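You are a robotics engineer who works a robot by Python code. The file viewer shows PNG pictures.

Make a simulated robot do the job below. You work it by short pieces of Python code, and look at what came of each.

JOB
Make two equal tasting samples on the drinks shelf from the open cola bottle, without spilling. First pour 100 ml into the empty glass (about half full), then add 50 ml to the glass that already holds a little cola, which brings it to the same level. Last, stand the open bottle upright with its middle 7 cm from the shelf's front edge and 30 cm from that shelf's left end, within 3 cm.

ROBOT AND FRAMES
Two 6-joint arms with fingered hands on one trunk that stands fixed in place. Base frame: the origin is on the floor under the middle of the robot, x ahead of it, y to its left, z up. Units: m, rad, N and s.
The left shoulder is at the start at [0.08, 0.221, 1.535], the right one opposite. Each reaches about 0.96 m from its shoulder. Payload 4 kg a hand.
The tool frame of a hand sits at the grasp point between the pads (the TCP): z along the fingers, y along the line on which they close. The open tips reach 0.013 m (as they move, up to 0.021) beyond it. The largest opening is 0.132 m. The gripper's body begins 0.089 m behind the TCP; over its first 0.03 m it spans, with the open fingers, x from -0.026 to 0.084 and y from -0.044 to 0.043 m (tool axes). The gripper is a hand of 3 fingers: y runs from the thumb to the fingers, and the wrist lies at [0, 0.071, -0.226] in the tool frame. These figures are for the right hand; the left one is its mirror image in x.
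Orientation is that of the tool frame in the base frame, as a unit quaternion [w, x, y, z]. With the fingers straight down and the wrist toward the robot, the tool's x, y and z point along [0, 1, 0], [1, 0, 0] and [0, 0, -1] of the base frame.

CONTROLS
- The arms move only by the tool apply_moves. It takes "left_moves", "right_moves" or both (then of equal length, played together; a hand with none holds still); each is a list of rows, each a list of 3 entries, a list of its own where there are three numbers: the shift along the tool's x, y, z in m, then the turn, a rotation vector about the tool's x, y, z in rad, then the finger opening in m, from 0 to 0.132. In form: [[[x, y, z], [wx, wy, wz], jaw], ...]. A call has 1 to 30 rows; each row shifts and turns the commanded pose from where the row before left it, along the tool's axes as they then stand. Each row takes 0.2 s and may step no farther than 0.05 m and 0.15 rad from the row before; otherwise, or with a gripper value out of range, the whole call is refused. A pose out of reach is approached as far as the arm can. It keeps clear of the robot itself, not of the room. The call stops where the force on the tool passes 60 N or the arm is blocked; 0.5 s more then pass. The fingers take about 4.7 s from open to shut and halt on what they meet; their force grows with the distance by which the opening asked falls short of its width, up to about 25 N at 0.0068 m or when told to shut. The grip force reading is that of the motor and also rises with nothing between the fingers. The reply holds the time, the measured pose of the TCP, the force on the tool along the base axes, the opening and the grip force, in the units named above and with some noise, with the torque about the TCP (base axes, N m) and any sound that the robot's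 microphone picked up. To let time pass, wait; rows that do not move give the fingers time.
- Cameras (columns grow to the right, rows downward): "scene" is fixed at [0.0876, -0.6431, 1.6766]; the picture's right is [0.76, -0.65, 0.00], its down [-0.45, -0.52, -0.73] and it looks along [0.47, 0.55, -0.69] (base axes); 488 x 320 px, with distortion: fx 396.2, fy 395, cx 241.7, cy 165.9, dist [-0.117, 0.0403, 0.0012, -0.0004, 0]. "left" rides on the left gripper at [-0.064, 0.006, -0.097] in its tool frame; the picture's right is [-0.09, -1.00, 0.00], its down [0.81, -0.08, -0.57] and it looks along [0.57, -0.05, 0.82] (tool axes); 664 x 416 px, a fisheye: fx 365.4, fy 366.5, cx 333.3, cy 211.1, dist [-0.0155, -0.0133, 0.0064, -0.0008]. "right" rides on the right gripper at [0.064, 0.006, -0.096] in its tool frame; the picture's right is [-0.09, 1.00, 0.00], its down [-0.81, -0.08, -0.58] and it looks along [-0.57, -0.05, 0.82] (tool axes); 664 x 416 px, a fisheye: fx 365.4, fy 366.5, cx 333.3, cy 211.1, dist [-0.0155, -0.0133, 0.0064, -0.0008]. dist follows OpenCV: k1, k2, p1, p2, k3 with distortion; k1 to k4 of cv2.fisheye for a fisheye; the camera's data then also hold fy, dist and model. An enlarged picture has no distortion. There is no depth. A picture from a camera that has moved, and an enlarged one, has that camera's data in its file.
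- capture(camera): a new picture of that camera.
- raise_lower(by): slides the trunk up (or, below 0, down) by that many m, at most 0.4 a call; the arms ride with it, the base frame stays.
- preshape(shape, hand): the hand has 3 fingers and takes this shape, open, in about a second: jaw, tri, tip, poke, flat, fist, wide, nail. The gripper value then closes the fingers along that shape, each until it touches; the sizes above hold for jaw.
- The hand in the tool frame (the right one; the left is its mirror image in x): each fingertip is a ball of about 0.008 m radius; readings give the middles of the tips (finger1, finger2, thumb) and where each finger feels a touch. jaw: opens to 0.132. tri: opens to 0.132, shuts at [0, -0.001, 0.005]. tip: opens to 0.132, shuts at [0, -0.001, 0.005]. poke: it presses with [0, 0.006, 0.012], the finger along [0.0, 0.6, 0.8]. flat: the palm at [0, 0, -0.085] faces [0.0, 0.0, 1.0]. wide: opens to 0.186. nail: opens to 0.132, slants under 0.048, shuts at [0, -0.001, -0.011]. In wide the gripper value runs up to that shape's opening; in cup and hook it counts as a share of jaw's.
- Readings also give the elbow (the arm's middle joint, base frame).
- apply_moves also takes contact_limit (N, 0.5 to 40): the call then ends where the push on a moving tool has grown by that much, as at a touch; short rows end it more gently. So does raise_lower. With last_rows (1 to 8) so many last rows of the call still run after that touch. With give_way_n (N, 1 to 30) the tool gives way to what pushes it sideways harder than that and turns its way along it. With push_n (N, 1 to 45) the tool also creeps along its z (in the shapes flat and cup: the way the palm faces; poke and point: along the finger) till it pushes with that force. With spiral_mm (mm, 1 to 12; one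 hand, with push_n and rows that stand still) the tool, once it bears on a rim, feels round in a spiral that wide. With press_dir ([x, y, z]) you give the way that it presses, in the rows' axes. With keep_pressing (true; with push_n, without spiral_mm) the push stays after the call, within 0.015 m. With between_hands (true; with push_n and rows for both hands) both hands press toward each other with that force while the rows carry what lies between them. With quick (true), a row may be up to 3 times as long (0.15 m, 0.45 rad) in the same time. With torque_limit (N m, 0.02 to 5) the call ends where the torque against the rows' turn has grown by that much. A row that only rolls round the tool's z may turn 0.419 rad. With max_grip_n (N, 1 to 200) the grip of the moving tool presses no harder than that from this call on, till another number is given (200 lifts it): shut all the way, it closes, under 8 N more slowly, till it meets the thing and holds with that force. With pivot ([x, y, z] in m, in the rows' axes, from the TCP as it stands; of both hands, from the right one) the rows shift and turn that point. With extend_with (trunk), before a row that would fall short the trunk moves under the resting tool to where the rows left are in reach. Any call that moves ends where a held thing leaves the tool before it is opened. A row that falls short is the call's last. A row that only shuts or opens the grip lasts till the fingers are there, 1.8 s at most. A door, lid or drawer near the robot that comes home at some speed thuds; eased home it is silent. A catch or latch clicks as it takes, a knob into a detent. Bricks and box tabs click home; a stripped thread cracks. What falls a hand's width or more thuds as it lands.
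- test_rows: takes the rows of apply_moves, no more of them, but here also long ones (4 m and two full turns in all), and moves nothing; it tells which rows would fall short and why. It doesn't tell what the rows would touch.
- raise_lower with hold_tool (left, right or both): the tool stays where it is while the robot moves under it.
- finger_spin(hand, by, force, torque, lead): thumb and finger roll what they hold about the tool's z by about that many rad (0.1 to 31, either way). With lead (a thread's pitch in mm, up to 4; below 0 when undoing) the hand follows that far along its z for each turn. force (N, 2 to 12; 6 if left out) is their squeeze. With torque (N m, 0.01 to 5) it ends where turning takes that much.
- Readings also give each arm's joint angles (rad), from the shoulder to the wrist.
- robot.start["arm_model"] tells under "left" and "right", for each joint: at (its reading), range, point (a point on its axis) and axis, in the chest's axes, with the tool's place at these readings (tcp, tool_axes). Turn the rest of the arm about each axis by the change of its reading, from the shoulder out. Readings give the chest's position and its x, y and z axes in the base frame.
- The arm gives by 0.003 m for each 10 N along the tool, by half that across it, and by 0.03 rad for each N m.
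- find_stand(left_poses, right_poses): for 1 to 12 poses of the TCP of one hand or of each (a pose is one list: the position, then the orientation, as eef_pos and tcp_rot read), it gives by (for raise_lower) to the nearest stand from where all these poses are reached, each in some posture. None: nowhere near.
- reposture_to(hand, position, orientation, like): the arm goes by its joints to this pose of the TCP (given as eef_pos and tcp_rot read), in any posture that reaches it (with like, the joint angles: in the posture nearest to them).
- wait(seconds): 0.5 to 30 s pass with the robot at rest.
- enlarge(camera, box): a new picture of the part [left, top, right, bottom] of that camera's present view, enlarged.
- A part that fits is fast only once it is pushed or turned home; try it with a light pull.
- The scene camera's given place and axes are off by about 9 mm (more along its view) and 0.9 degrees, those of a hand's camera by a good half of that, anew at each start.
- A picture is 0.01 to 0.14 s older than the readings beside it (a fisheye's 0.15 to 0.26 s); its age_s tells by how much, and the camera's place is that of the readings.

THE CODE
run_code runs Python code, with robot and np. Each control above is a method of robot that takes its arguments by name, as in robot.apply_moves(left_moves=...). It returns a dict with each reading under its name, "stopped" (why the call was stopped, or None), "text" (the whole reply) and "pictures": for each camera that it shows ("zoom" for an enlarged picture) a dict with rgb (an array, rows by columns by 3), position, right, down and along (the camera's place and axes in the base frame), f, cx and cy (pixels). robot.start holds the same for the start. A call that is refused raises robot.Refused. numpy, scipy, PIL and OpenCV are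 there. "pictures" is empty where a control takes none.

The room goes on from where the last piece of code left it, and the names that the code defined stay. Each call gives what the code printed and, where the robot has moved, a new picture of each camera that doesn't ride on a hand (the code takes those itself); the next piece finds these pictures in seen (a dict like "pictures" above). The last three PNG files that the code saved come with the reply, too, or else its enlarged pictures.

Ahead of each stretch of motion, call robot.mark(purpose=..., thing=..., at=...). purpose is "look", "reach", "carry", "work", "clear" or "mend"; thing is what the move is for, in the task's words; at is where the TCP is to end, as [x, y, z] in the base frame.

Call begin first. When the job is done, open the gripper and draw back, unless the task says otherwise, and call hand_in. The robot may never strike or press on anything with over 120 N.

Request:
begin()

```text
The code runs in /workdir/runs/start0.
time: 0.0
left_eef_pos: [0.3464, 0.3189, 0.8014]
left_tcp_rot: [0.0, 0.707, 0.707, -0.001]
left_force: [-1.2, -0.5, 0.5]
left_torque: [0.03, -0.03, -0.05]
left_opening: 0.1317
left_grip_force: 0.1
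left_shape: jaw
left_fingertips: [[-0.0117, 0.0741, 0.0047], [0.0118, 0.0736, 0.0054], [0.0002, -0.0757, 0.0047]]
left_joint angles: [0.281, -0.017, 0.0, 1.307, -0.194, -1.962, -0.293]
left_elbow: [0.1117, 0.2305, 1.1604]
right_eef_pos: [0.3632, -0.2213, 0.8017]
right_tcp_rot: [0.0, 0.707, 0.707, 0.0]
right_force: [0.4, 0.2, -0.3]
right_torque: [0.01, -0.03, 0.0]
right_opening: 0.1319
right_grip_force: 0.0
right_shape: jaw
right_fingertips: [[0.0122, 0.0741, 0.0054], [-0.0111, 0.0741, 0.0046], [0.0007, -0.0751, 0.004]]
right_joint angles: [0.0, -0.009, 0.0, 1.3, 0.0, -1.988, 0.0]
right_elbow: [0.1165, -0.2201, 1.1598]
trunk travel left (down, up): [-0.787, 0.053]
chest position: [0.0027, -0.0001, 1.5347]
chest axes: [[1.0, 0.0, -0.0016], [0.0, 1.0, -0.0002], [0.0016, 0.0002, 1.0]]
at 0 s; pictures: scene
```

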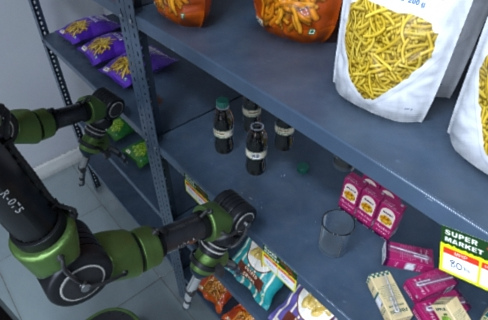

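```python
import json
from PIL import Image
print({k:v for k,v in robot.start.items() if k not in('pictures','text')})
for k,v in robot.start['pictures'].items():
    print(k,{a:b for a,b in v.items() if a!='rgb'})
def save(p,n,s=1):
    im=Image.fromarray(p['rgb'])
    if s!=1: im=im.resize((int(im.width*s),int(im.height*s)),Image.LANCZOS)
    im.save(n)
r=robot.capture(camera='scene'); S0=r['pictures']['scene']; save(S0,'s.png',2.5)
r=robot.capture(camera='left'); L0=r['pictures']['left']; save(L0,'l.png',1.5)
r=robot.capture(camera='right'); R0=r['pictures']['right']; save(R0,'r.png',1.5)
print({a:b for a,b in R0.items() if a!='rgb'})
```

```text
{'stopped': None, 'time': 0.0, 'left_eef_pos': [0.3464, 0.3189, 0.8014], 'left_tcp_rot': [0.0, 0.707, 0.707, -0.001], 'left_force': [-1.2, -0.5, 0.5], 'left_torque': [0.03, -0.03, -0.05], 'left_opening': 0.1317, 'left_grip_force': 0.1, 'left_shape': 'jaw', 'left_fingertips': [[-0.0117, 0.0741, 0.0047], [0.0118, 0.0736, 0.0054], [0.0002, -0.0757, 0.0047]], 'left_joint angles': [0.281, -0.017, 0.0, 1.307, -0.194, -1.962, -0.293], 'left_elbow': [0.1117, 0.2305, 1.1604], 'right_eef_pos': [0.3632, -0.2213, 0.8017], 'right_tcp_rot': [0.0, 0.707, 0.707, 0.0], 'right_force': [0.4, 0.2, -0.3], 'right_torque': [0.01, -0.03, 0.0], 'right_opening': 0.1319, 'right_grip_force': 0.0, 'right_shape': 'jaw', 'right_fingertips': [[0.0122, 0.0741, 0.0054], [-0.0111, 0.0741, 0.0046], [0.0007, -0.0751, 0.004]], 'right_joint angles': [0.0, -0.009, 0.0, 1.3, 0.0, -1.988, 0.0], 'right_elbow': [0.1165, -0.2201, 1.1598], 'trunk travel left (down, up)': [-0.787, 0.053], 'chest position': [0.0027, -0.0001, 1.5347], 'chest axes': [[1.0, 0.0, -0.0016], [0.0, 1.0, -0.0002], [0.0016, 0.0002, 1.0]], 'arm_model': {'left': {'at': [0.28117, -0.01745, 0.0, 1.30795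, -0.19391, -1.96175, -0.29252], 'range': [[-1.8675, 1.8675], [-1.15192, 2.16421], [0.0, 0.0], [0.03491, 2.56563], [-2.86234, 2.86234], [-2.00713, 2.00713], [-3.00197, 3.00197]], 'point': [[0.0774, 0.2206, 0.1039], [0.0775, 0.2206, 0.0003], [0.0759, 0.2201, -0.1122], [0.1083, 0.2294, -0.3752], [0.1994, 0.2556, -0.4418], [0.4142, 0.3177, -0.5058], [0.3694, 0.3177, -0.5595]], 'axis': [[-0.0016, -0.0002, 1.0], [0.2775, -0.9607, 0.0003], [0.0, 0.0, 0.0], [0.2775, -0.9607, 0.0003], [-0.9237, -0.2667, 0.275], [0.2213, -0.9575, -0.185], [0.6411, -0.0001, 0.7675]], 'slides': [False, False, False, False, False, False, False], 'tcp': [0.344, 0.3177, -0.7316], 'tool_axes': [[0.0, 1.0, 0.0001], [1.0, 0.0, 0.0022], [0.0022, 0.0001, -1.0]]}, 'right': {'at': [0.0, -0.00908, 0.0, 1.29975, 0.0, -1.98828, 0.0], 'range': [[-1.8675, 1.8675], [-1.15192, 2.16421], [0.0, 0.0], [0.03491, 2.56563], [-2.86234, 2.86234], [-2.00713, 2.00713], [-3.00197, 3.00197]], 'point': [[0.0774, -0.2211, 0.1038], [0.0775, -0.2211, 0.0002], [0.0767, -0.2211, -0.1123], [0.1127, -0.221, -0.375], [0.2075, -0.221, -0.4416], [0.4311, -0.221, -0.5055], [0.3862, -0.221, -0.5593]], 'axis': [[0.0016, 0.0002, -1.0], [0.0, -1.0, -0.0002], [0.0, 0.0, 0.0], [0.0, -1.0, -0.0002], [0.9615, 0.0, -0.2749], [0.0, -1.0, -0.0001], [-0.6412, 0.0001, -0.7674]], 'slides': [False, False, False, False, False, False, False], 'tcp': [0.3609, -0.221, -0.7313], 'tool_axes': [[0.0, 1.0, 0.0001], [1.0, 0.0, 0.0021], [0.0021, 0.0001, -1.0]]}}}
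scene {'position': array([ 0.0876, -0.6431,  1.6766]), 'right': array([ 0.7582, -0.652 ,  0.    ]), 'down': array([-0.4482, -0.5212, -0.7263]), 'along': array([ 0.4735,  0.5506, -0.6874]), 'f': 396.2, 'cx': 241.7, 'cy': 165.9, 'fy': 395.0, 'dist': array([-0.117 ,  0.0403,  0.0012, -0.0004,  0.    ]), 'model': 'radial', 'age_s': 0.089}
right {'position': array([ 0.3686, -0.1565,  0.8967]), 'right': array([ 0.996 , -0.0893, -0.001 ]), 'down': array([-0.0725, -0.8143,  0.5759]), 'along': array([-0.0523, -0.5735, -0.8176]), 'f': 365.4, 'cx': 333.3, 'cy': 211.1, 'fy': 366.5, 'dist': array([-0.0155, -0.0133,  0.0064, -0.0008]), 'model': 'fisheye', 'age_s': 0.227}
left {'position': array([0.3529, 0.2538, 0.8974]), 'right': array([-0.9958, -0.0918,  0.001 ]), 'down': array([-0.0746,  0.8148,  0.5749]), 'along': array([-0.0536,  0.5724, -0.8182]), 'f': 365.4, 'cx': 333.3, 'cy': 211.1, 'fy': 366.5, 'dist': array([-0.0155, -0.0133,  0.0064, -0.0008]), 'model': 'fisheye', 'age_s': 0.212}
{'position': array([ 0.3686, -0.1565,  0.8967]), 'right': array([ 0.996 , -0.0893, -0.001 ]), 'down': array([-0.0725, -0.8143,  0.5759]), 'along': array([-0.0523, -0.5735, -0.8176]), 'f': 365.4, 'cx': 333.3, 'cy': 211.1, 'fy': 366.5, 'dist': array([-0.0155, -0.0133,  0.0064, -0.0008]), 'model': 'fisheye', 'age_s': 0.227}
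at 0 s; pictures: s.png, l.png, r.png
```

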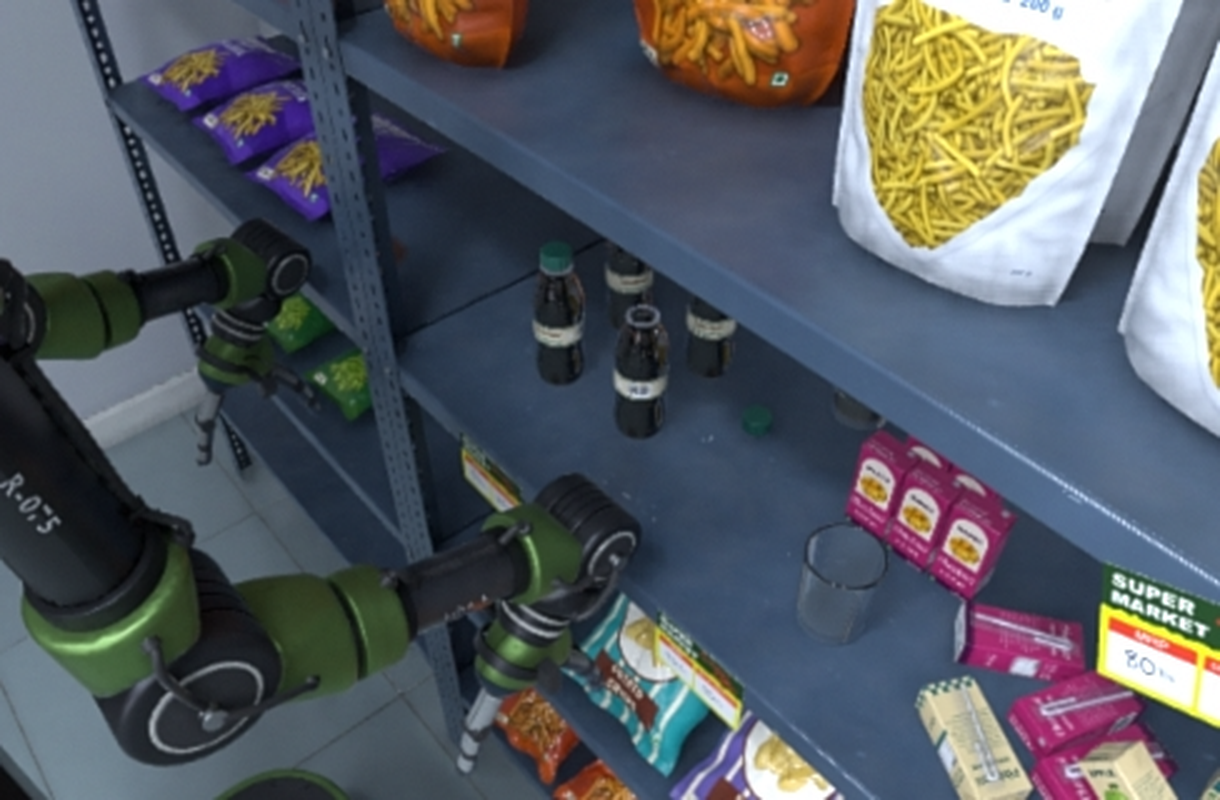

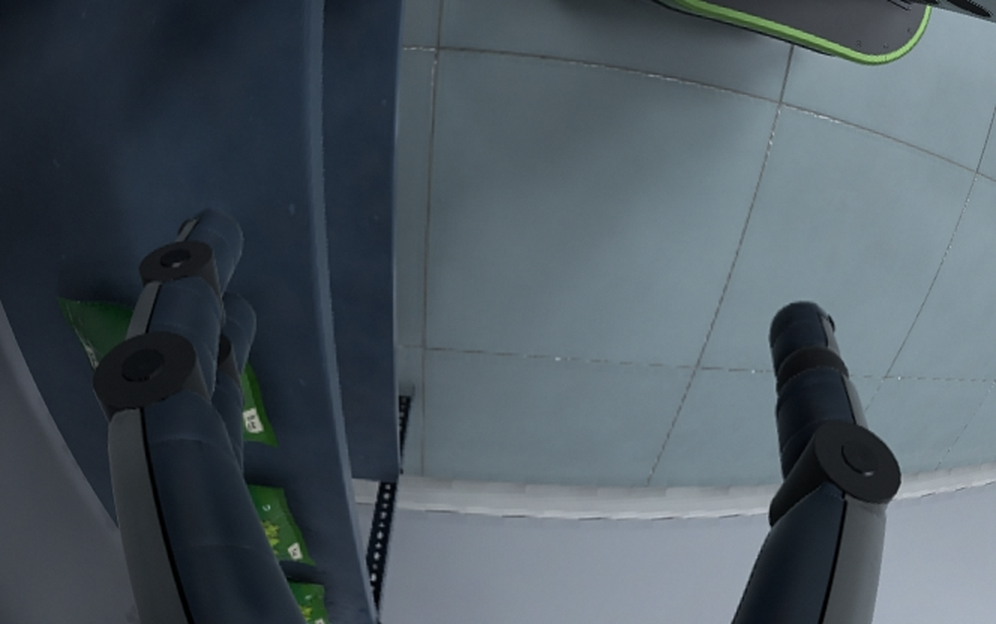

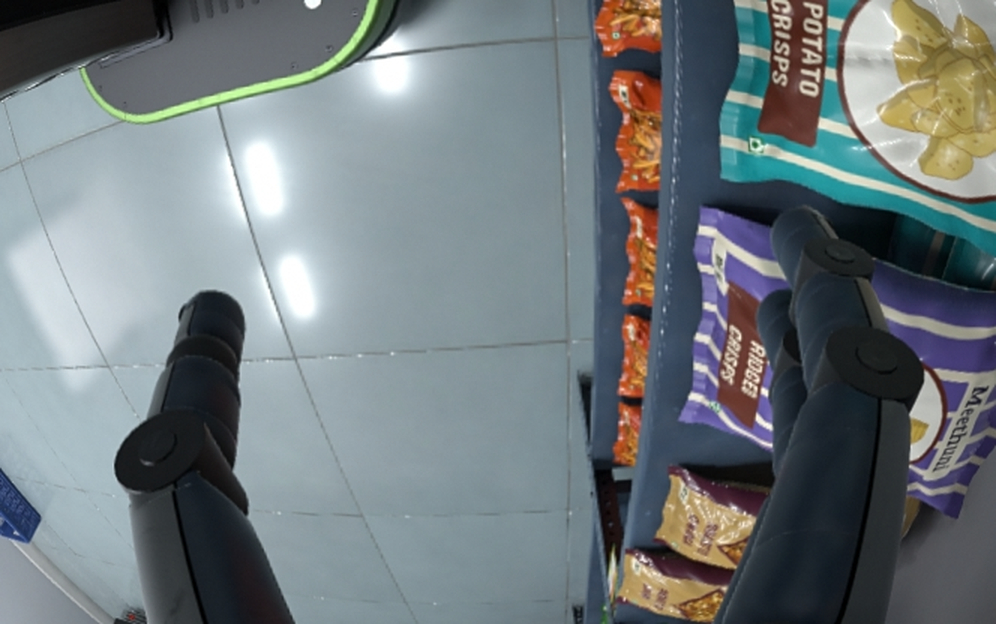

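```python
Z={}
for n,b in dict(a=[195,85,315,185],b=[300,135,420,275],c=[130,100,250,230]).items():
    r=robot.enlarge(camera='scene',box=b); Z[n]=r['pictures']['zoom']; save(Z[n],n+'.png')
    print(n,Z[n]['rgb'].shape,{a:b for a,b in Z[n].items() if a!='rgb'})
```

```text
a (321, 488, 3) {'position': array([ 0.0876, -0.6431,  1.6766]), 'right': array([ 0.7582, -0.652 ,  0.    ]), 'down': array([-0.4482, -0.5212, -0.7263]), 'along': array([ 0.4735,  0.5506, -0.6874]), 'f': 1257.8, 'cx': 200.9, 'cy': 260.0, 'age_s': 0.089}
b (321, 488, 3) {'position': array([ 0.0876, -0.6431,  1.6766]), 'right': array([ 0.7582, -0.652 ,  0.    ]), 'down': array([-0.4482, -0.5212, -0.7263]), 'along': array([ 0.4735,  0.5506, -0.6874]), 'f': 879.4, 'cx': -25.2, 'cy': 70.7, 'age_s': 0.089}
c (321, 488, 3) {'position': array([ 0.0876, -0.6431,  1.6766]), 'right': array([ 0.7582, -0.652 ,  0.    ]), 'down': array([-0.4482, -0.5212, -0.7263]), 'along': array([ 0.4735,  0.5506, -0.6874]), 'f': 964.1, 'cx': 371.4, 'cy': 162.8, 'age_s': 0.089}
at 0 s; pictures: a.png, b.png, c.png
```

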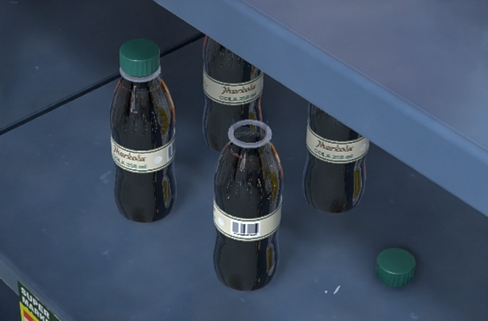

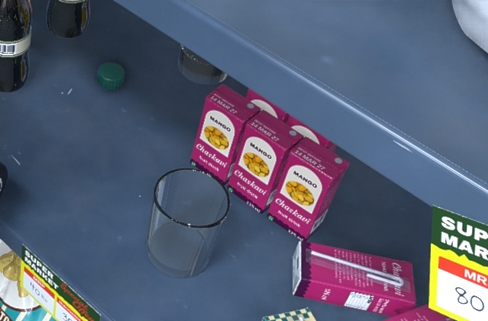

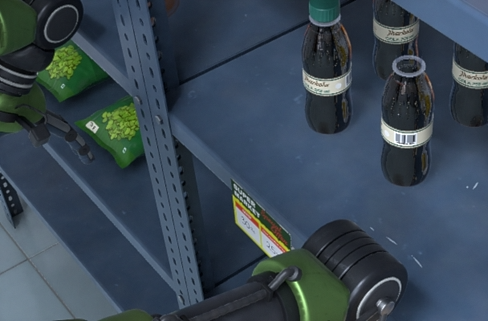

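```python
import cv2
from scipy.spatial.transform import Rotation as Rot
def ray(p,u,v):
    fy=p.get('fy',p['f'])
    K=np.array([[p['f'],0,p['cx']],[0,fy,p['cy']],[0,0,1.]])
    pt=np.array([[[u,v]]],float)
    m=p.get('model')
    if m=='fisheye':
        x,y=(u-p['cx'])/p['f'],(v-p['cy'])/fy
        td=np.hypot(x,y); th=td; k=p['dist']
        for i in range(20): th=td/(1+k[0]*th**2+k[1]*th**4+k[2]*th**6+k[3]*th**8)
        d=np.array([np.sin(th)*x/max(td,1e-9),np.sin(th)*y/max(td,1e-9),np.cos(th)])
    elif m=='radial':
        q=cv2.undistortPoints(pt,K,np.array(p['dist']))[0,0]; d=np.array([q[0],q[1],1])
    else: d=np.array([(u-p['cx'])/p['f'],(v-p['cy'])/fy,1])
    w=d[0]*np.array(p['right'])+d[1]*np.array(p['down'])+d[2]*np.array(p['along'])
    return np.array(p['position']),w/np.linalg.norm(w)
def proj(p,X):
    X=np.atleast_2d(X)-np.array(p['position'])
    c=np.stack([X@np.array(p['right']),X@np.array(p['down']),X@np.array(p['along'])],1)
    fy=p.get('fy',p['f']); m=p.get('model')
    if m=='fisheye':
        r=np.hypot(c[:,0],c[:,1]); th=np.arctan2(r,c[:,2]); k=p['dist']
        td=th*(1+k[0]*th**2+k[1]*th**4+k[2]*th**6+k[3]*th**8)
        x=td*c[:,0]/np.maximum(r,1e-9); y=td*c[:,1]/np.maximum(r,1e-9)
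    else:
        x=c[:,0]/c[:,2]; y=c[:,1]/c[:,2]
        if m=='radial':
            k1,k2,p1,p2,k3=p['dist']; r2=x*x+y*y; s=1+k1*r2+k2*r2**2+k3*r2**3
            x,y=x*s+2*p1*x*y+p2*(r2+2*x*x), y*s+p1*(r2+2*y*y)+2*p2*x*y
    return np.stack([p['f']*x+p['cx'],fy*y+p['cy']],1)
def hit(p,u,v,ax,val):
    o,d=ray(p,u,v); return o+d*(val-o[ax])/d[ax]
def tri(obs):
    A=np.zeros((3,3));b=np.zeros(3)
    for p,u,v in obs:
        o,d=ray(p,u,v); M=np.eye(3)-np.outer(d,d); A+=M; b+=M@o
    X=np.linalg.solve(A,b)
    return X,[float(np.linalg.norm(np.cross(X-ray(p,u,v)[0],ray(p,u,v)[1]))) for p,u,v in obs]
np.set_printoptions(precision=4,suppress=True)
for n,b in dict(a=[226,118,286,180],b=[305,203,368,263],c=[315,145,370,180]).items():
    r=robot.enlarge(camera='scene',box=b); Z[n+'2']=r['pictures']['zoom']; save(Z[n+'2'],n+'.png',2)
    print(n,{a:b for a,b in Z[n+'2'].items() if a in('f','cx','cy')})
```

```text
a {'f': 2040.9, 'cx': 169.8, 'cy': 248.2}
b {'f': 2061.4, 'cx': -256.1, 'cy': -194.6}
c {'f': 3429.3, 'cx': -637.2, 'cy': 190.8}
at 0 s; pictures: a.png, b.png, c.png
```

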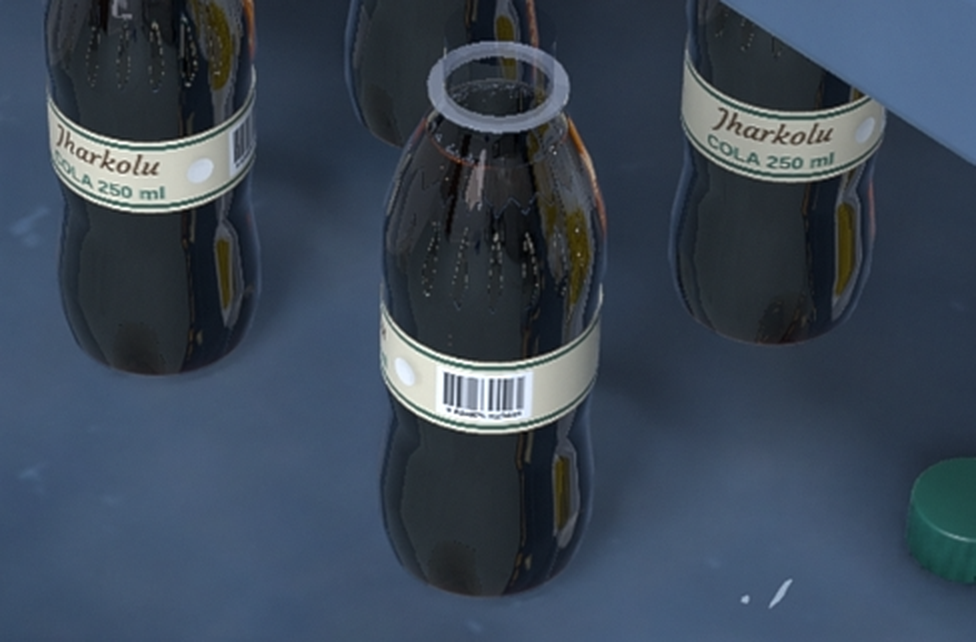

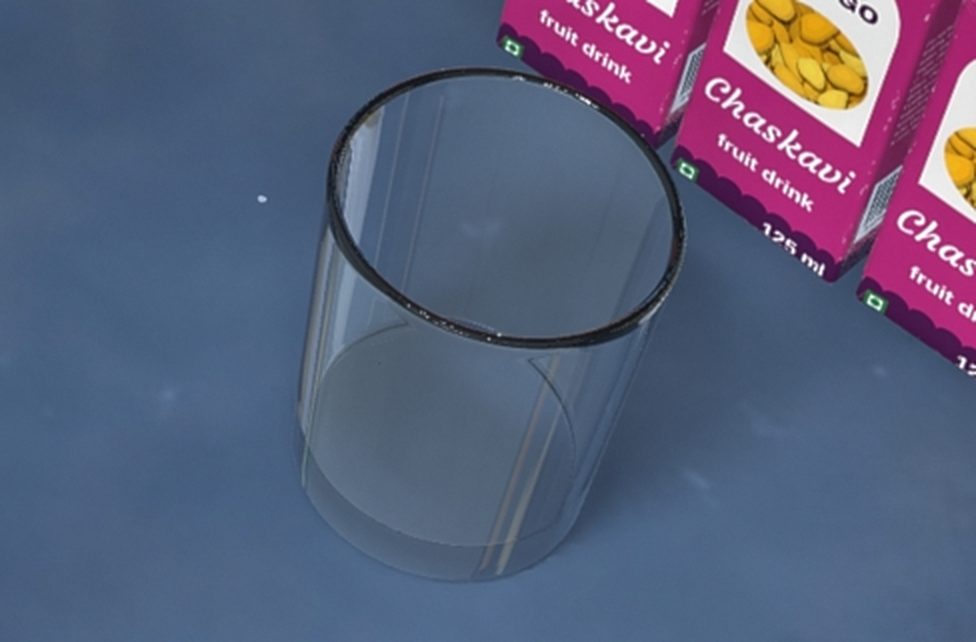

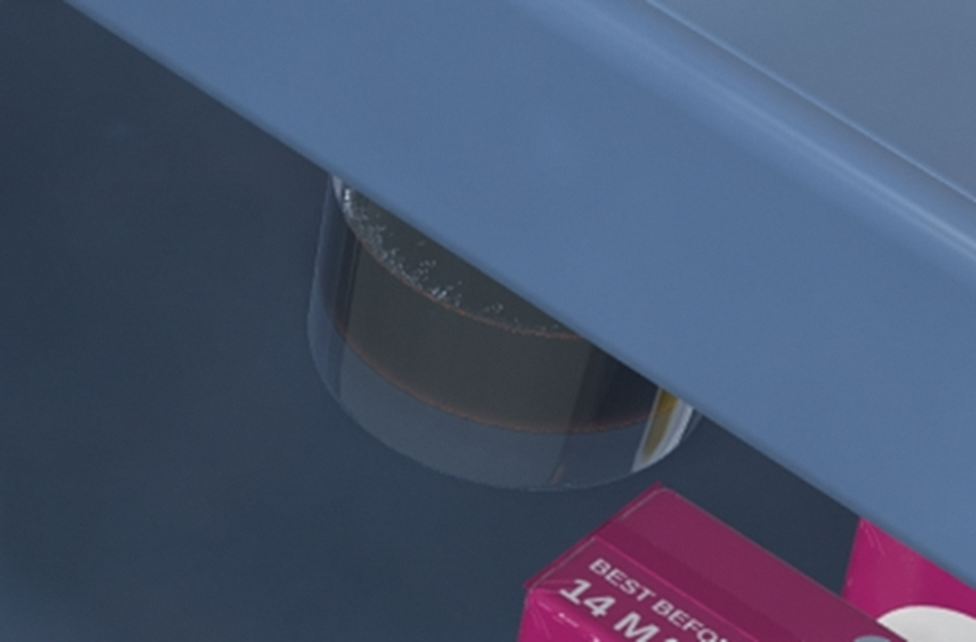

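```python
print('foot left cam',hit(L0,405/1.5,398/1.5,2,0))
print('foot scene',hit(S0,243/2.5,466/2.5,2,0))
print('foot right cam',hit(R0,584/1.5,388/1.5,2,0))
# lines along y: planes through each camera
for nm,p,pts,s in [('scene drinks edge top',S0,[(402,368),(520,470),(760,690),(115,95),(350,318)],2.5),('upper edge top',S0,[(345,40),(700,240),(1100,505)],2.5),('L shelf1',L0,[(322,10),(325,250),(352,480),(375,615)],1.5),('L shelf0',L0,[(403,10),(395,250),(397,470)],1.5),('R shelf1',R0,[(660,70),(660,250),(636,480)],1.5),('R shelf0',R0,[(585,10),(600,250),(592,450)],1.5)]:
    for u,v in pts:
        o,d=ray(p,u/s,v/s); print(nm,'dx/dz %.4f dy/dz %.3f'%(d[0]/-d[2],d[1]/-d[2]), [hit(p,u/s,v/s,0,x).round(3) for x in (0.48,0.5,0.52)])
```

```text
foot left cam [ 0.4889  1.1263 -0.    ]
foot scene [0.4786 1.1238 0.    ]
foot right cam [ 0.4811 -0.996   0.    ]
scene drinks edge top dx/dz 0.5197 dy/dz 1.086 [array([0.48 , 0.177, 0.922]), array([0.5  , 0.219, 0.883]), array([0.52 , 0.261, 0.845])]
scene drinks edge top dx/dz 0.5272 dy/dz 0.792 [array([ 0.48 , -0.053,  0.932]), array([ 0.5  , -0.023,  0.894]), array([0.52 , 0.007, 0.856])]
scene drinks edge top dx/dz 0.5244 dy/dz 0.336 [array([ 0.48 , -0.391,  0.928]), array([ 0.5  , -0.379,  0.89 ]), array([ 0.52 , -0.366,  0.852])]
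scene drinks edge top dx/dz 0.5316 dy/dz 2.399 [array([0.48 , 1.128, 0.938]), array([0.5  , 1.218, 0.901]), array([0.52 , 1.308, 0.863])]
scene drinks edge top dx/dz 0.5223 dy/dz 1.253 [array([0.48 , 0.298, 0.925]), array([0.5  , 0.346, 0.887]), array([0.52 , 0.394, 0.849])]
upper edge top dx/dz 1.0990 dy/dz 2.295 [array([0.48 , 0.176, 1.32 ]), array([0.5  , 0.218, 1.301]), array([0.52 , 0.26 , 1.283])]
upper edge top dx/dz 1.1232 dy/dz 1.039 [array([ 0.48 , -0.28 ,  1.327]), array([ 0.5  , -0.262,  1.309]), array([ 0.52 , -0.243,  1.292])]
upper edge top dx/dz 1.0886 dy/dz 0.219 [array([ 0.48 , -0.564,  1.316]), array([ 0.5  , -0.56 ,  1.298]), array([ 0.52 , -0.556,  1.279])]
L shelf1 dx/dz 0.3150 dy/dz 0.059 [array([0.48 , 0.278, 0.494]), array([0.5  , 0.282, 0.43 ]), array([0.52 , 0.285, 0.367])]
L shelf1 dx/dz 0.3224 dy/dz 0.561 [array([0.48 , 0.475, 0.503]), array([0.5  , 0.51 , 0.441]), array([0.52 , 0.545, 0.379])]
L shelf1 dx/dz 0.3264 dy/dz 1.342 [array([0.48 , 0.777, 0.508]), array([0.5  , 0.859, 0.447]), array([0.52 , 0.941, 0.385])]
L shelf1 dx/dz 0.3463 dy/dz 2.388 [array([0.48, 1.13, 0.53]), array([0.5  , 1.268, 0.473]), array([0.52 , 1.406, 0.415])]
L shelf0 dx/dz 0.1647 dy/dz 0.061 [array([0.48 , 0.301, 0.126]), array([0.5  , 0.308, 0.004]), array([ 0.52 ,  0.315, -0.117])]
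L shelf0 dx/dz 0.1684 dy/dz 0.551 [array([0.48 , 0.669, 0.143]), array([0.5  , 0.735, 0.024]), array([ 0.52 ,  0.8  , -0.095])]
L shelf0 dx/dz 0.1835 dy/dz 1.270 [array([0.48 , 1.133, 0.205]), array([0.5  , 1.271, 0.096]), array([ 0.52 ,  1.41 , -0.013])]
R shelf1 dx/dz 0.2788 dy/dz -0.176 [array([ 0.48 , -0.227,  0.497]), array([ 0.5  , -0.24 ,  0.425]), array([ 0.52 , -0.252,  0.354])]
R shelf1 dx/dz 0.2901 dy/dz -0.560 [array([ 0.48 , -0.371,  0.513]), array([ 0.5  , -0.41 ,  0.444]), array([ 0.52 , -0.449,  0.375])]
R shelf1 dx/dz 0.2921 dy/dz -1.338 [array([ 0.48 , -0.667,  0.515]), array([ 0.5  , -0.758,  0.447]), array([ 0.52 , -0.85 ,  0.378])]
R shelf0 dx/dz 0.1434 dy/dz -0.061 [array([ 0.48 , -0.204,  0.12 ]), array([ 0.5  , -0.212, -0.02 ]), array([ 0.52 , -0.221, -0.159])]
R shelf0 dx/dz 0.1593 dy/dz -0.551 [array([ 0.48 , -0.542,  0.197]), array([ 0.5  , -0.611,  0.072]), array([ 0.52 , -0.68 , -0.054])]
R shelf0 dx/dz 0.1516 dy/dz -1.177 [array([ 0.48 , -1.021,  0.162]), array([ 0.5  , -1.177,  0.03 ]), array([ 0.52 , -1.332, -0.102])]
at 0 s; pictures: none, as the robot has not moved
```

```python
zs=0.93
def circ(p,pts,z,s=1):
    P=np.array([hit(p,u/s,v/s,2,z)[:2] for u,v in pts])
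    A=np.c_[2*P,np.ones(len(P))]; b=(P**2).sum(1); c=np.linalg.lstsq(A,b,rcond=None)[0]
    r=np.sqrt(c[2]+c[0]**2+c[1]**2); return c[:2],r,np.std(np.linalg.norm(P-c[:2],axis=1))
print('glass1 base',circ(Z['b2'],[(294,440),(305,495),(350,548),(410,574),(470,581),(530,566),(570,528)],zs,2))
for h in (0.08,0.085,0.09,0.095,0.1):
    print('glass1 rim',h,circ(Z['b2'],[(327,190),(360,108),(470,67),(590,94),(660,155),(687,235),(650,315),(540,348),(430,325),(355,262)],zs+h,2))
print('glass2 base',circ(Z['c2'],[(307,330),(330,395),(400,455),(470,483),(540,491),(620,478),(680,443)],zs,2))
print('bottle base',circ(Z['a2'],[(392,540),(420,578),(455,593),(490,597),(530,591),(565,568),(583,540)],zs+0.004,2))
for h in (0.12,0.13,0.14,0.15,0.16):
    print('bottle rim',h,circ(Z['a2'],[(428,87),(450,53),(498,41),(548,55),(570,88),(548,121),(498,133),(450,121)],zs+h,2))
for nm,(u,v) in dict(b1=(562,368),b2=(630,315),b3=(709,362),cap=(756,427),corner=(398,342),corner2=(402,368),m1=(848,520),m3=(972,602),m3b=(990,580),lying=(955,660)).items():
    print(nm,hit(S0,u/2.5,v/2.5,2,zs))
for nm,(u,v) in dict(m1=(860,447),m1b=(880,430),m3=(985,527)).items():
    print(nm,[hit(S0,u/2.5,v/2.5,2,zs+h) for h in(0.08,0.09,0.1)])
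```

```text
glass1 base (array([ 0.583 , -0.3816]), np.float64(0.03072890486330633), np.float64(0.0002918823829957863))
glass1 rim 0.08 (array([ 0.5897, -0.3783]), np.float64(0.036389609037239964), np.float64(0.000257841496272741))
glass1 rim 0.085 (array([ 0.5859, -0.3803]), np.float64(0.03611665967452799), np.float64(0.0002559074916502229))
glass1 rim 0.09 (array([ 0.5821, -0.3823]), np.float64(0.03584371031180349), np.float64(0.0002539734870277052))
glass1 rim 0.095 (array([ 0.5784, -0.3842]), np.float64(0.035570760949094234), np.float64(0.00025203948240521063))
glass1 rim 0.1 (array([ 0.5746, -0.3862]), np.float64(0.03529781158637701), np.float64(0.0002501054777827008))
glass2 base (array([ 0.8205, -0.2249]), np.float64(0.031014668776831778), np.float64(0.00013080848158544643))
bottle base (array([ 0.6201, -0.0829]), np.float64(0.025236737397625966), np.float64(0.0002247193805291503))
bottle rim 0.12 (array([ 0.6464, -0.0542]), np.float64(0.018268524270704873), np.float64(0.0003720169933850361))
bottle rim 0.13 (array([ 0.6375, -0.0636]), np.float64(0.017976974250430978), np.float64(0.0003660799203977322))
bottle rim 0.14 (array([ 0.6286, -0.073 ]), np.float64(0.017685424230148634), np.float64(0.00036014284741039905))
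bottle rim 0.15 (array([ 0.6197, -0.0824]), np.float64(0.01739387420988117), np.float64(0.00035420577442311885))
bottle rim 0.16 (array([ 0.6107, -0.0918]), np.float64(0.017102324189592167), np.float64(0.00034826870143578374))
b1 [0.6163 0.0465 0.93  ]
b2 [0.7426 0.07   0.93  ]
b3 [ 0.7528 -0.0566  0.93  ]
cap [ 0.7142 -0.1672  0.93  ]
corner [0.4977 0.2122 0.93  ]
corner2 [0.4756 0.168  0.93  ]
m1 [ 0.6861 -0.3184  0.93  ]
m3 [ 0.6956 -0.4601  0.93  ]
m3b [ 0.7304 -0.4568  0.93  ]
lying [ 0.6309 -0.4866  0.93  ]
m1 [array([ 0.7026, -0.3022,  1.01  ]), array([ 0.6933, -0.3073,  1.02  ]), array([ 0.6841, -0.3124,  1.03  ])]
m1b [array([ 0.736 , -0.3003,  1.01  ]), array([ 0.7263, -0.3054,  1.02  ]), array([ 0.7166, -0.3106,  1.03  ])]
m3 [array([ 0.7087, -0.44  ,  1.01  ]), array([ 0.6993, -0.4431,  1.02  ]), array([ 0.69  , -0.4461,  1.03  ])]
at 0 s; pictures: none, as the robot has not moved
```

```python
for n,b in dict(a=[236,108,278,142],b=[170,180,270,315],c=[330,160,420,245]).items():
    r=robot.enlarge(camera='scene',box=b); Z[n+'3']=r['pictures']['zoom']; save(Z[n+'3'],n+'.png',2)
    print(n,{a:b for a,b in Z[n+'3'].items() if a in('f','cx','cy')})
```

```text
a {'f': 3702.0, 'cx': 100.4, 'cy': 545.0}
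b {'f': 920.1, 'cx': 295.4, 'cy': -32.8}
c {'f': 1453.0, 'cx': -255.3, 'cy': 22.4}
at 0 s; pictures: a.png, b.png, c.png
```

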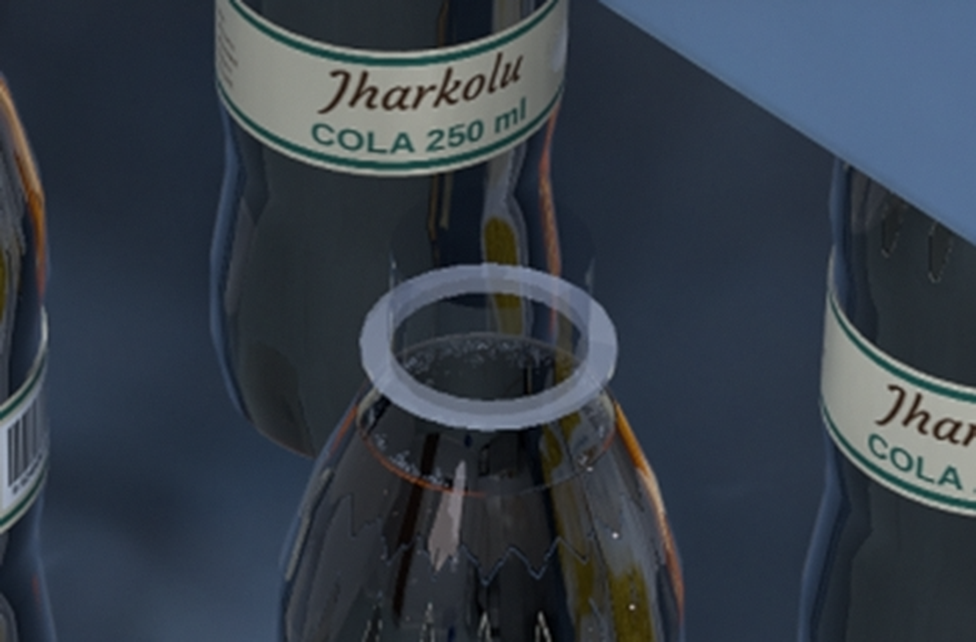

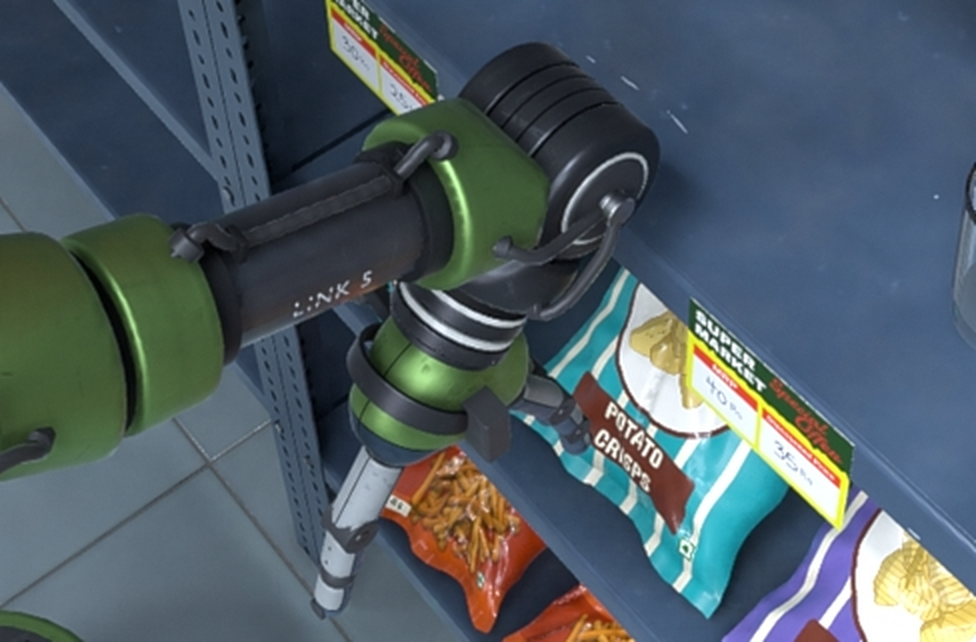

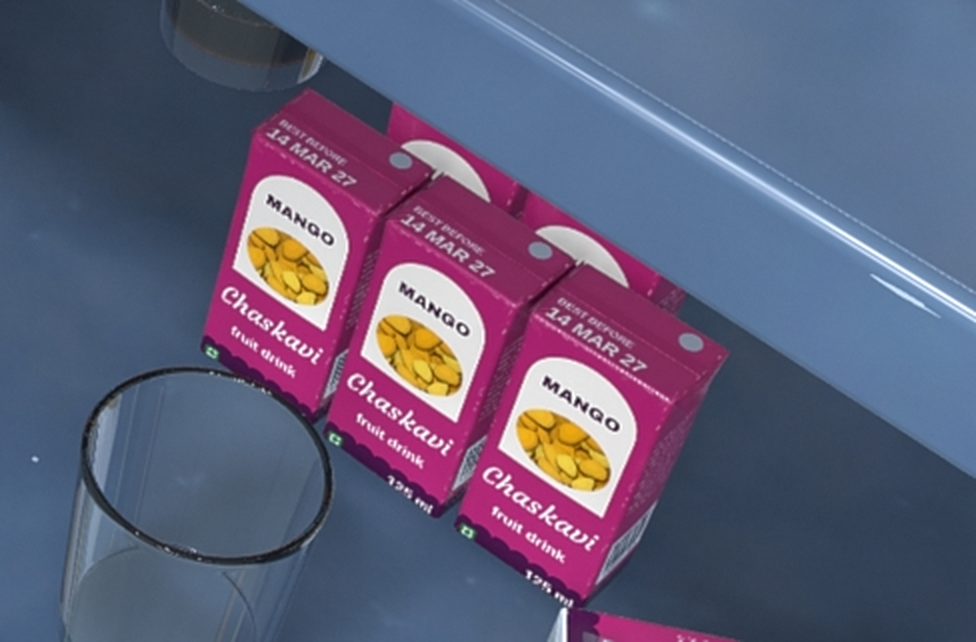

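```python
def enh(p,lo,hi,s=2,box=None):
    a=np.clip((p['rgb'].astype(float)-lo)/(hi-lo),0,1)*255
    im=Image.fromarray(a.astype(np.uint8)); return im.resize((int(im.width*s),int(im.height*s)),Image.BICUBIC)
from PIL import ImageDraw
def ring(c,z,r,n=60):
    t=np.linspace(0,2*np.pi,n); return np.c_[c[0]+r*np.cos(t),c[1]+r*np.sin(t),np.full(n,z)]
def dots(im,p,X,s,col='red',r=1):
    d=ImageDraw.Draw(im)
    for u,v in (proj(p,X)+0.5)*s-0.5: d.ellipse([u-r,v-r,u+r,v+r],fill=col)
B=np.array([0.620,-0.0827]); G1=np.array([0.583,-0.3817]); G2=np.array([0.8205,-0.225])
im=enh(Z['a3'],20,90); dots(im,Z['a3'],ring(B,zs+0.150,0.0174,24),2); dots(im,Z['a3'],ring(B,zs+0.166,0.0135,16),2,'yellow'); dots(im,Z['a3'],ring(B,zs+0.138,0.0175,16),2,'cyan'); im.save('a.png')
im=enh(Z['a2'],15,130)
for h,r in [(0.004,0.025),(0.02,0.027),(0.035,0.027),(0.055,0.025),(0.065,0.027),(0.088,0.0275),(0.105,0.0275),(0.125,0.023),(0.138,0.018)]:
    dots(im,Z['a2'],ring(B,zs+h,r,40),2,'red')
im.save('b.png')
im=enh(Z['c2'],20,130)
for h,r in [(0,0.031),(0.008,0.029),(0.027,0.030),(0.044,0.031)]: dots(im,Z['c2'],ring(G2,zs+h,r,40),2,'yellow')
im.save('c.png')
for u,v in [(202,358),(578,610),(620,568)]: print(hit(Z['c3'],u/2,v/2,2,zs))
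for u,v in [(252,135),(308,88),(680,398),(728,350),(392,102)]: print(hit(Z['c3'],u/2,v/2,2,zs+0.095),hit(Z['c3'],u/2,v/2,2,zs+0.10))
```

```text
[ 0.6835 -0.3169  0.93  ]
[ 0.6916 -0.4584  0.93  ]
[ 0.7152 -0.4578  0.93  ]
[ 0.692  -0.3096  1.025 ] [ 0.6874 -0.3122  1.03  ]
[ 0.7226 -0.3079  1.025 ] [ 0.7177 -0.3105  1.03  ]
[ 0.7005 -0.4582  1.025 ] [ 0.6958 -0.4596  1.03  ]
[ 0.7272 -0.4571  1.025 ] [ 0.7223 -0.4586  1.03  ]
[ 0.7378 -0.3294  1.025 ] [ 0.7328 -0.3318  1.03  ]
at 0 s; pictures: a.png, b.png, c.png
```

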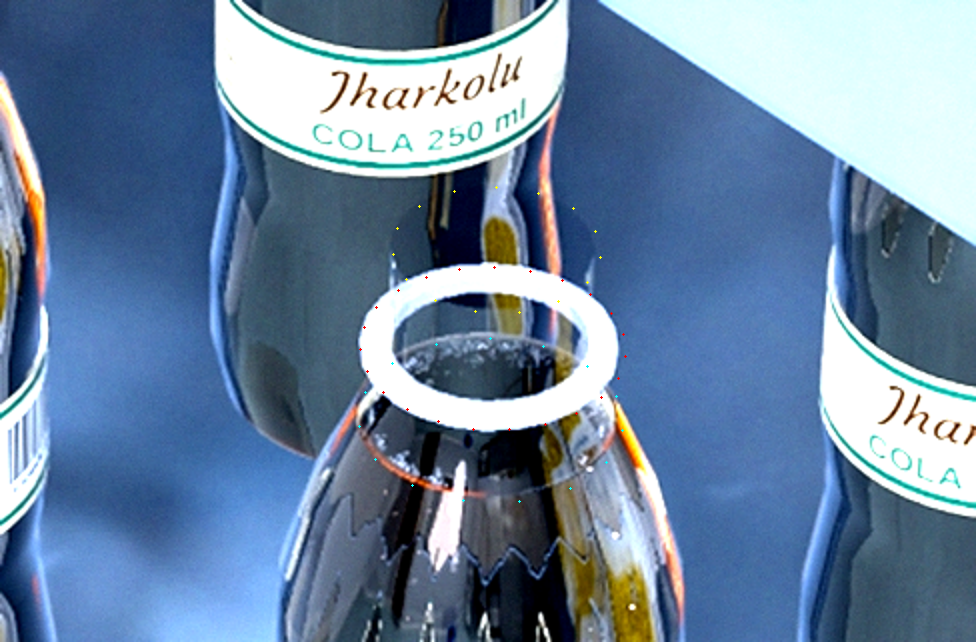

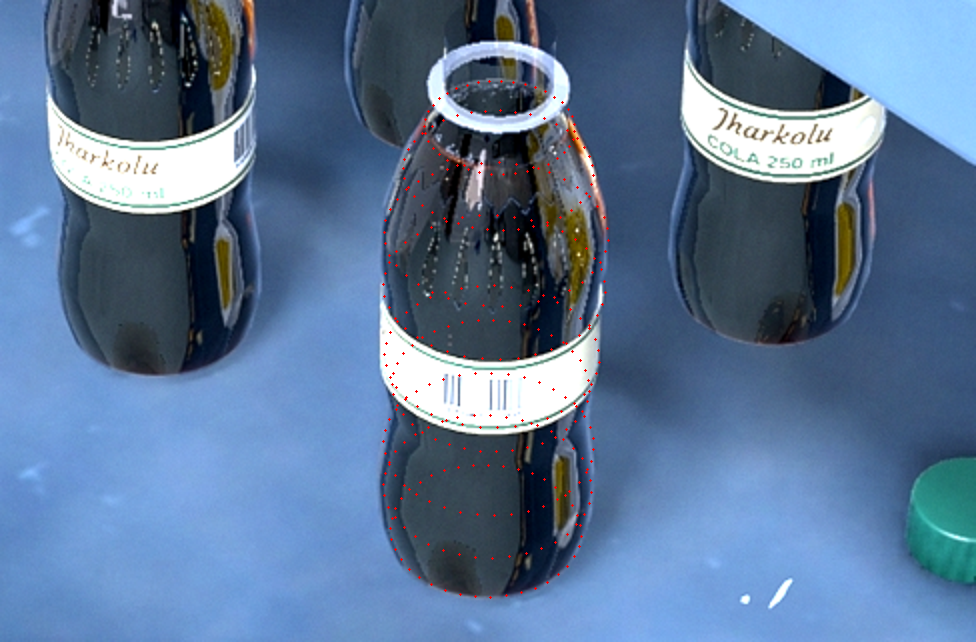

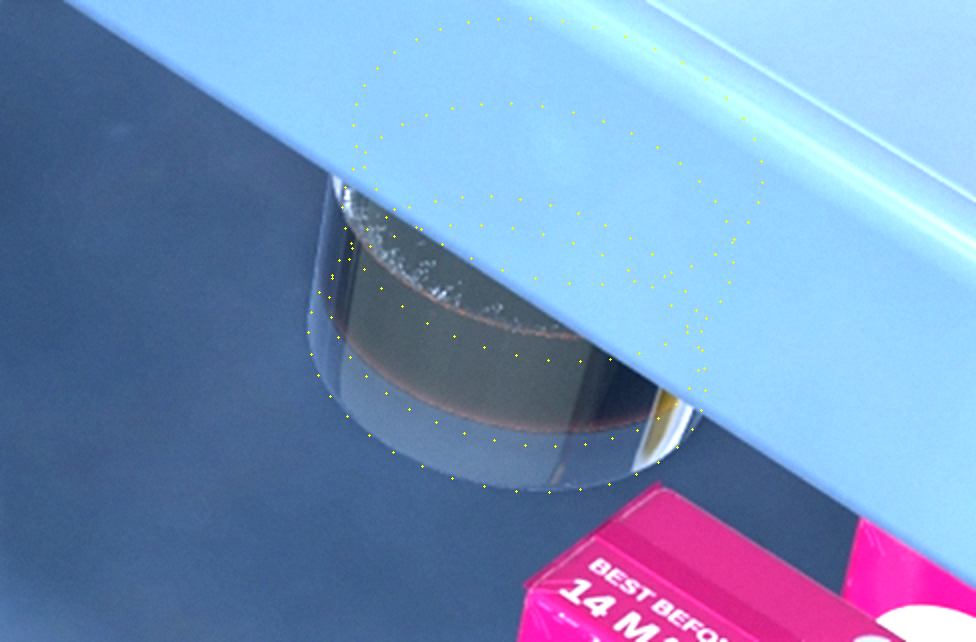

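```python
def q2R(q): return Rot.from_quat([q[1],q[2],q[3],q[0]]).as_matrix()
def R2q(R):
    q=Rot.from_matrix(R).as_quat(); return [float(q[3]),float(q[0]),float(q[1]),float(q[2])]
st=robot.start
AM=st['arm_model']['right']; C0=np.array(st['chest position']); CA=np.array(st['chest axes']).T
def fk(q,dz=0,am=AM):
    R=np.eye(3); t=np.zeros(3); pts=[];axs=[]
    for i in range(7):
        p=np.array(am['point'][i]); a=np.array(am['axis'][i],float)
        pts.append(R@p+t); axs.append(R@a)
        if i==2: continue
        Ri=Rot.from_rotvec(a/np.linalg.norm(a)*(q[i]-am['at'][i])).as_matrix()
        t=t+R@(p-Ri@p); R=R@Ri
    c=C0+[0,0,dz]
    return CA@(R@np.array(am['tcp'])+t)+c, CA@R@np.array(am['tool_axes']).T, np.array(pts)@CA.T+c, np.array(axs)@CA.T
print(fk(AM['at']))
r=robot.enlarge(camera='scene',box=[62,82,142,192]); Z['lh']=r['pictures']['zoom']
def circ_on(im,p,X,rad,s,col):
    d=ImageDraw.Draw(im); u,v=(proj(p,X)[0]+.5)*s-.5; rr=s*p['f']*rad/((X-p['position'])@p['along']); d.ellipse([u-rr,v-rr,u+rr,v+rr],outline=col)
for nm,p,hand,sx in [('a',Z['lh'],'left',-1),('b',Z['b3'],'right',1)]:
    im=enh(p,0,160,2.5); P=np.array(st[hand+'_eef_pos']); R=q2R(st[hand+'_tcp_rot'])
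    for c,rad in [([0,-0.075,0.004],.008),([0.012,0.074,0.005],.008),([-0.012,0.074,0.005],.008),([0,0.071,-0.226],.035),([0.055,0.071,-0.226],.035),([-0.055,0.071,-0.226],.035),([0.064*sx,0.006,-0.096],.02),([0,-0.005,-0.125],.045),([0,0.026,-0.172],.035)]:
        circ_on(im,p,P+R@np.array(c),rad,2.5,'red')
    im.save(nm+'.png')
```

```text
(array([ 0.3624, -0.2212,  0.8029]), array([[ 0.    ,  1.    ,  0.0005],
       [ 1.    ,  0.    , -0.0001],
       [-0.0001,  0.0005, -1.    ]]), array([[ 0.0803, -0.2212,  1.6384],
       [ 0.0802, -0.2212,  1.5348],
       [ 0.0792, -0.2212,  1.4223],
       [ 0.1148, -0.2212,  1.1596],
       [ 0.2095, -0.2212,  1.0928],
       [ 0.433 , -0.2212,  1.0286],
       [ 0.388 , -0.2212,  0.9748]]), array([[ 0.    ,  0.    , -1.    ],
       [-0.    , -1.    ,  0.    ],
       [ 0.    ,  0.    ,  0.    ],
       [-0.    , -1.    ,  0.    ],
       [ 0.9611, -0.0001, -0.2764],
       [-0.    , -1.    ,  0.0001],
       [-0.6424, -0.0001, -0.7664]]))
at 0 s; pictures: a.png, b.png
```

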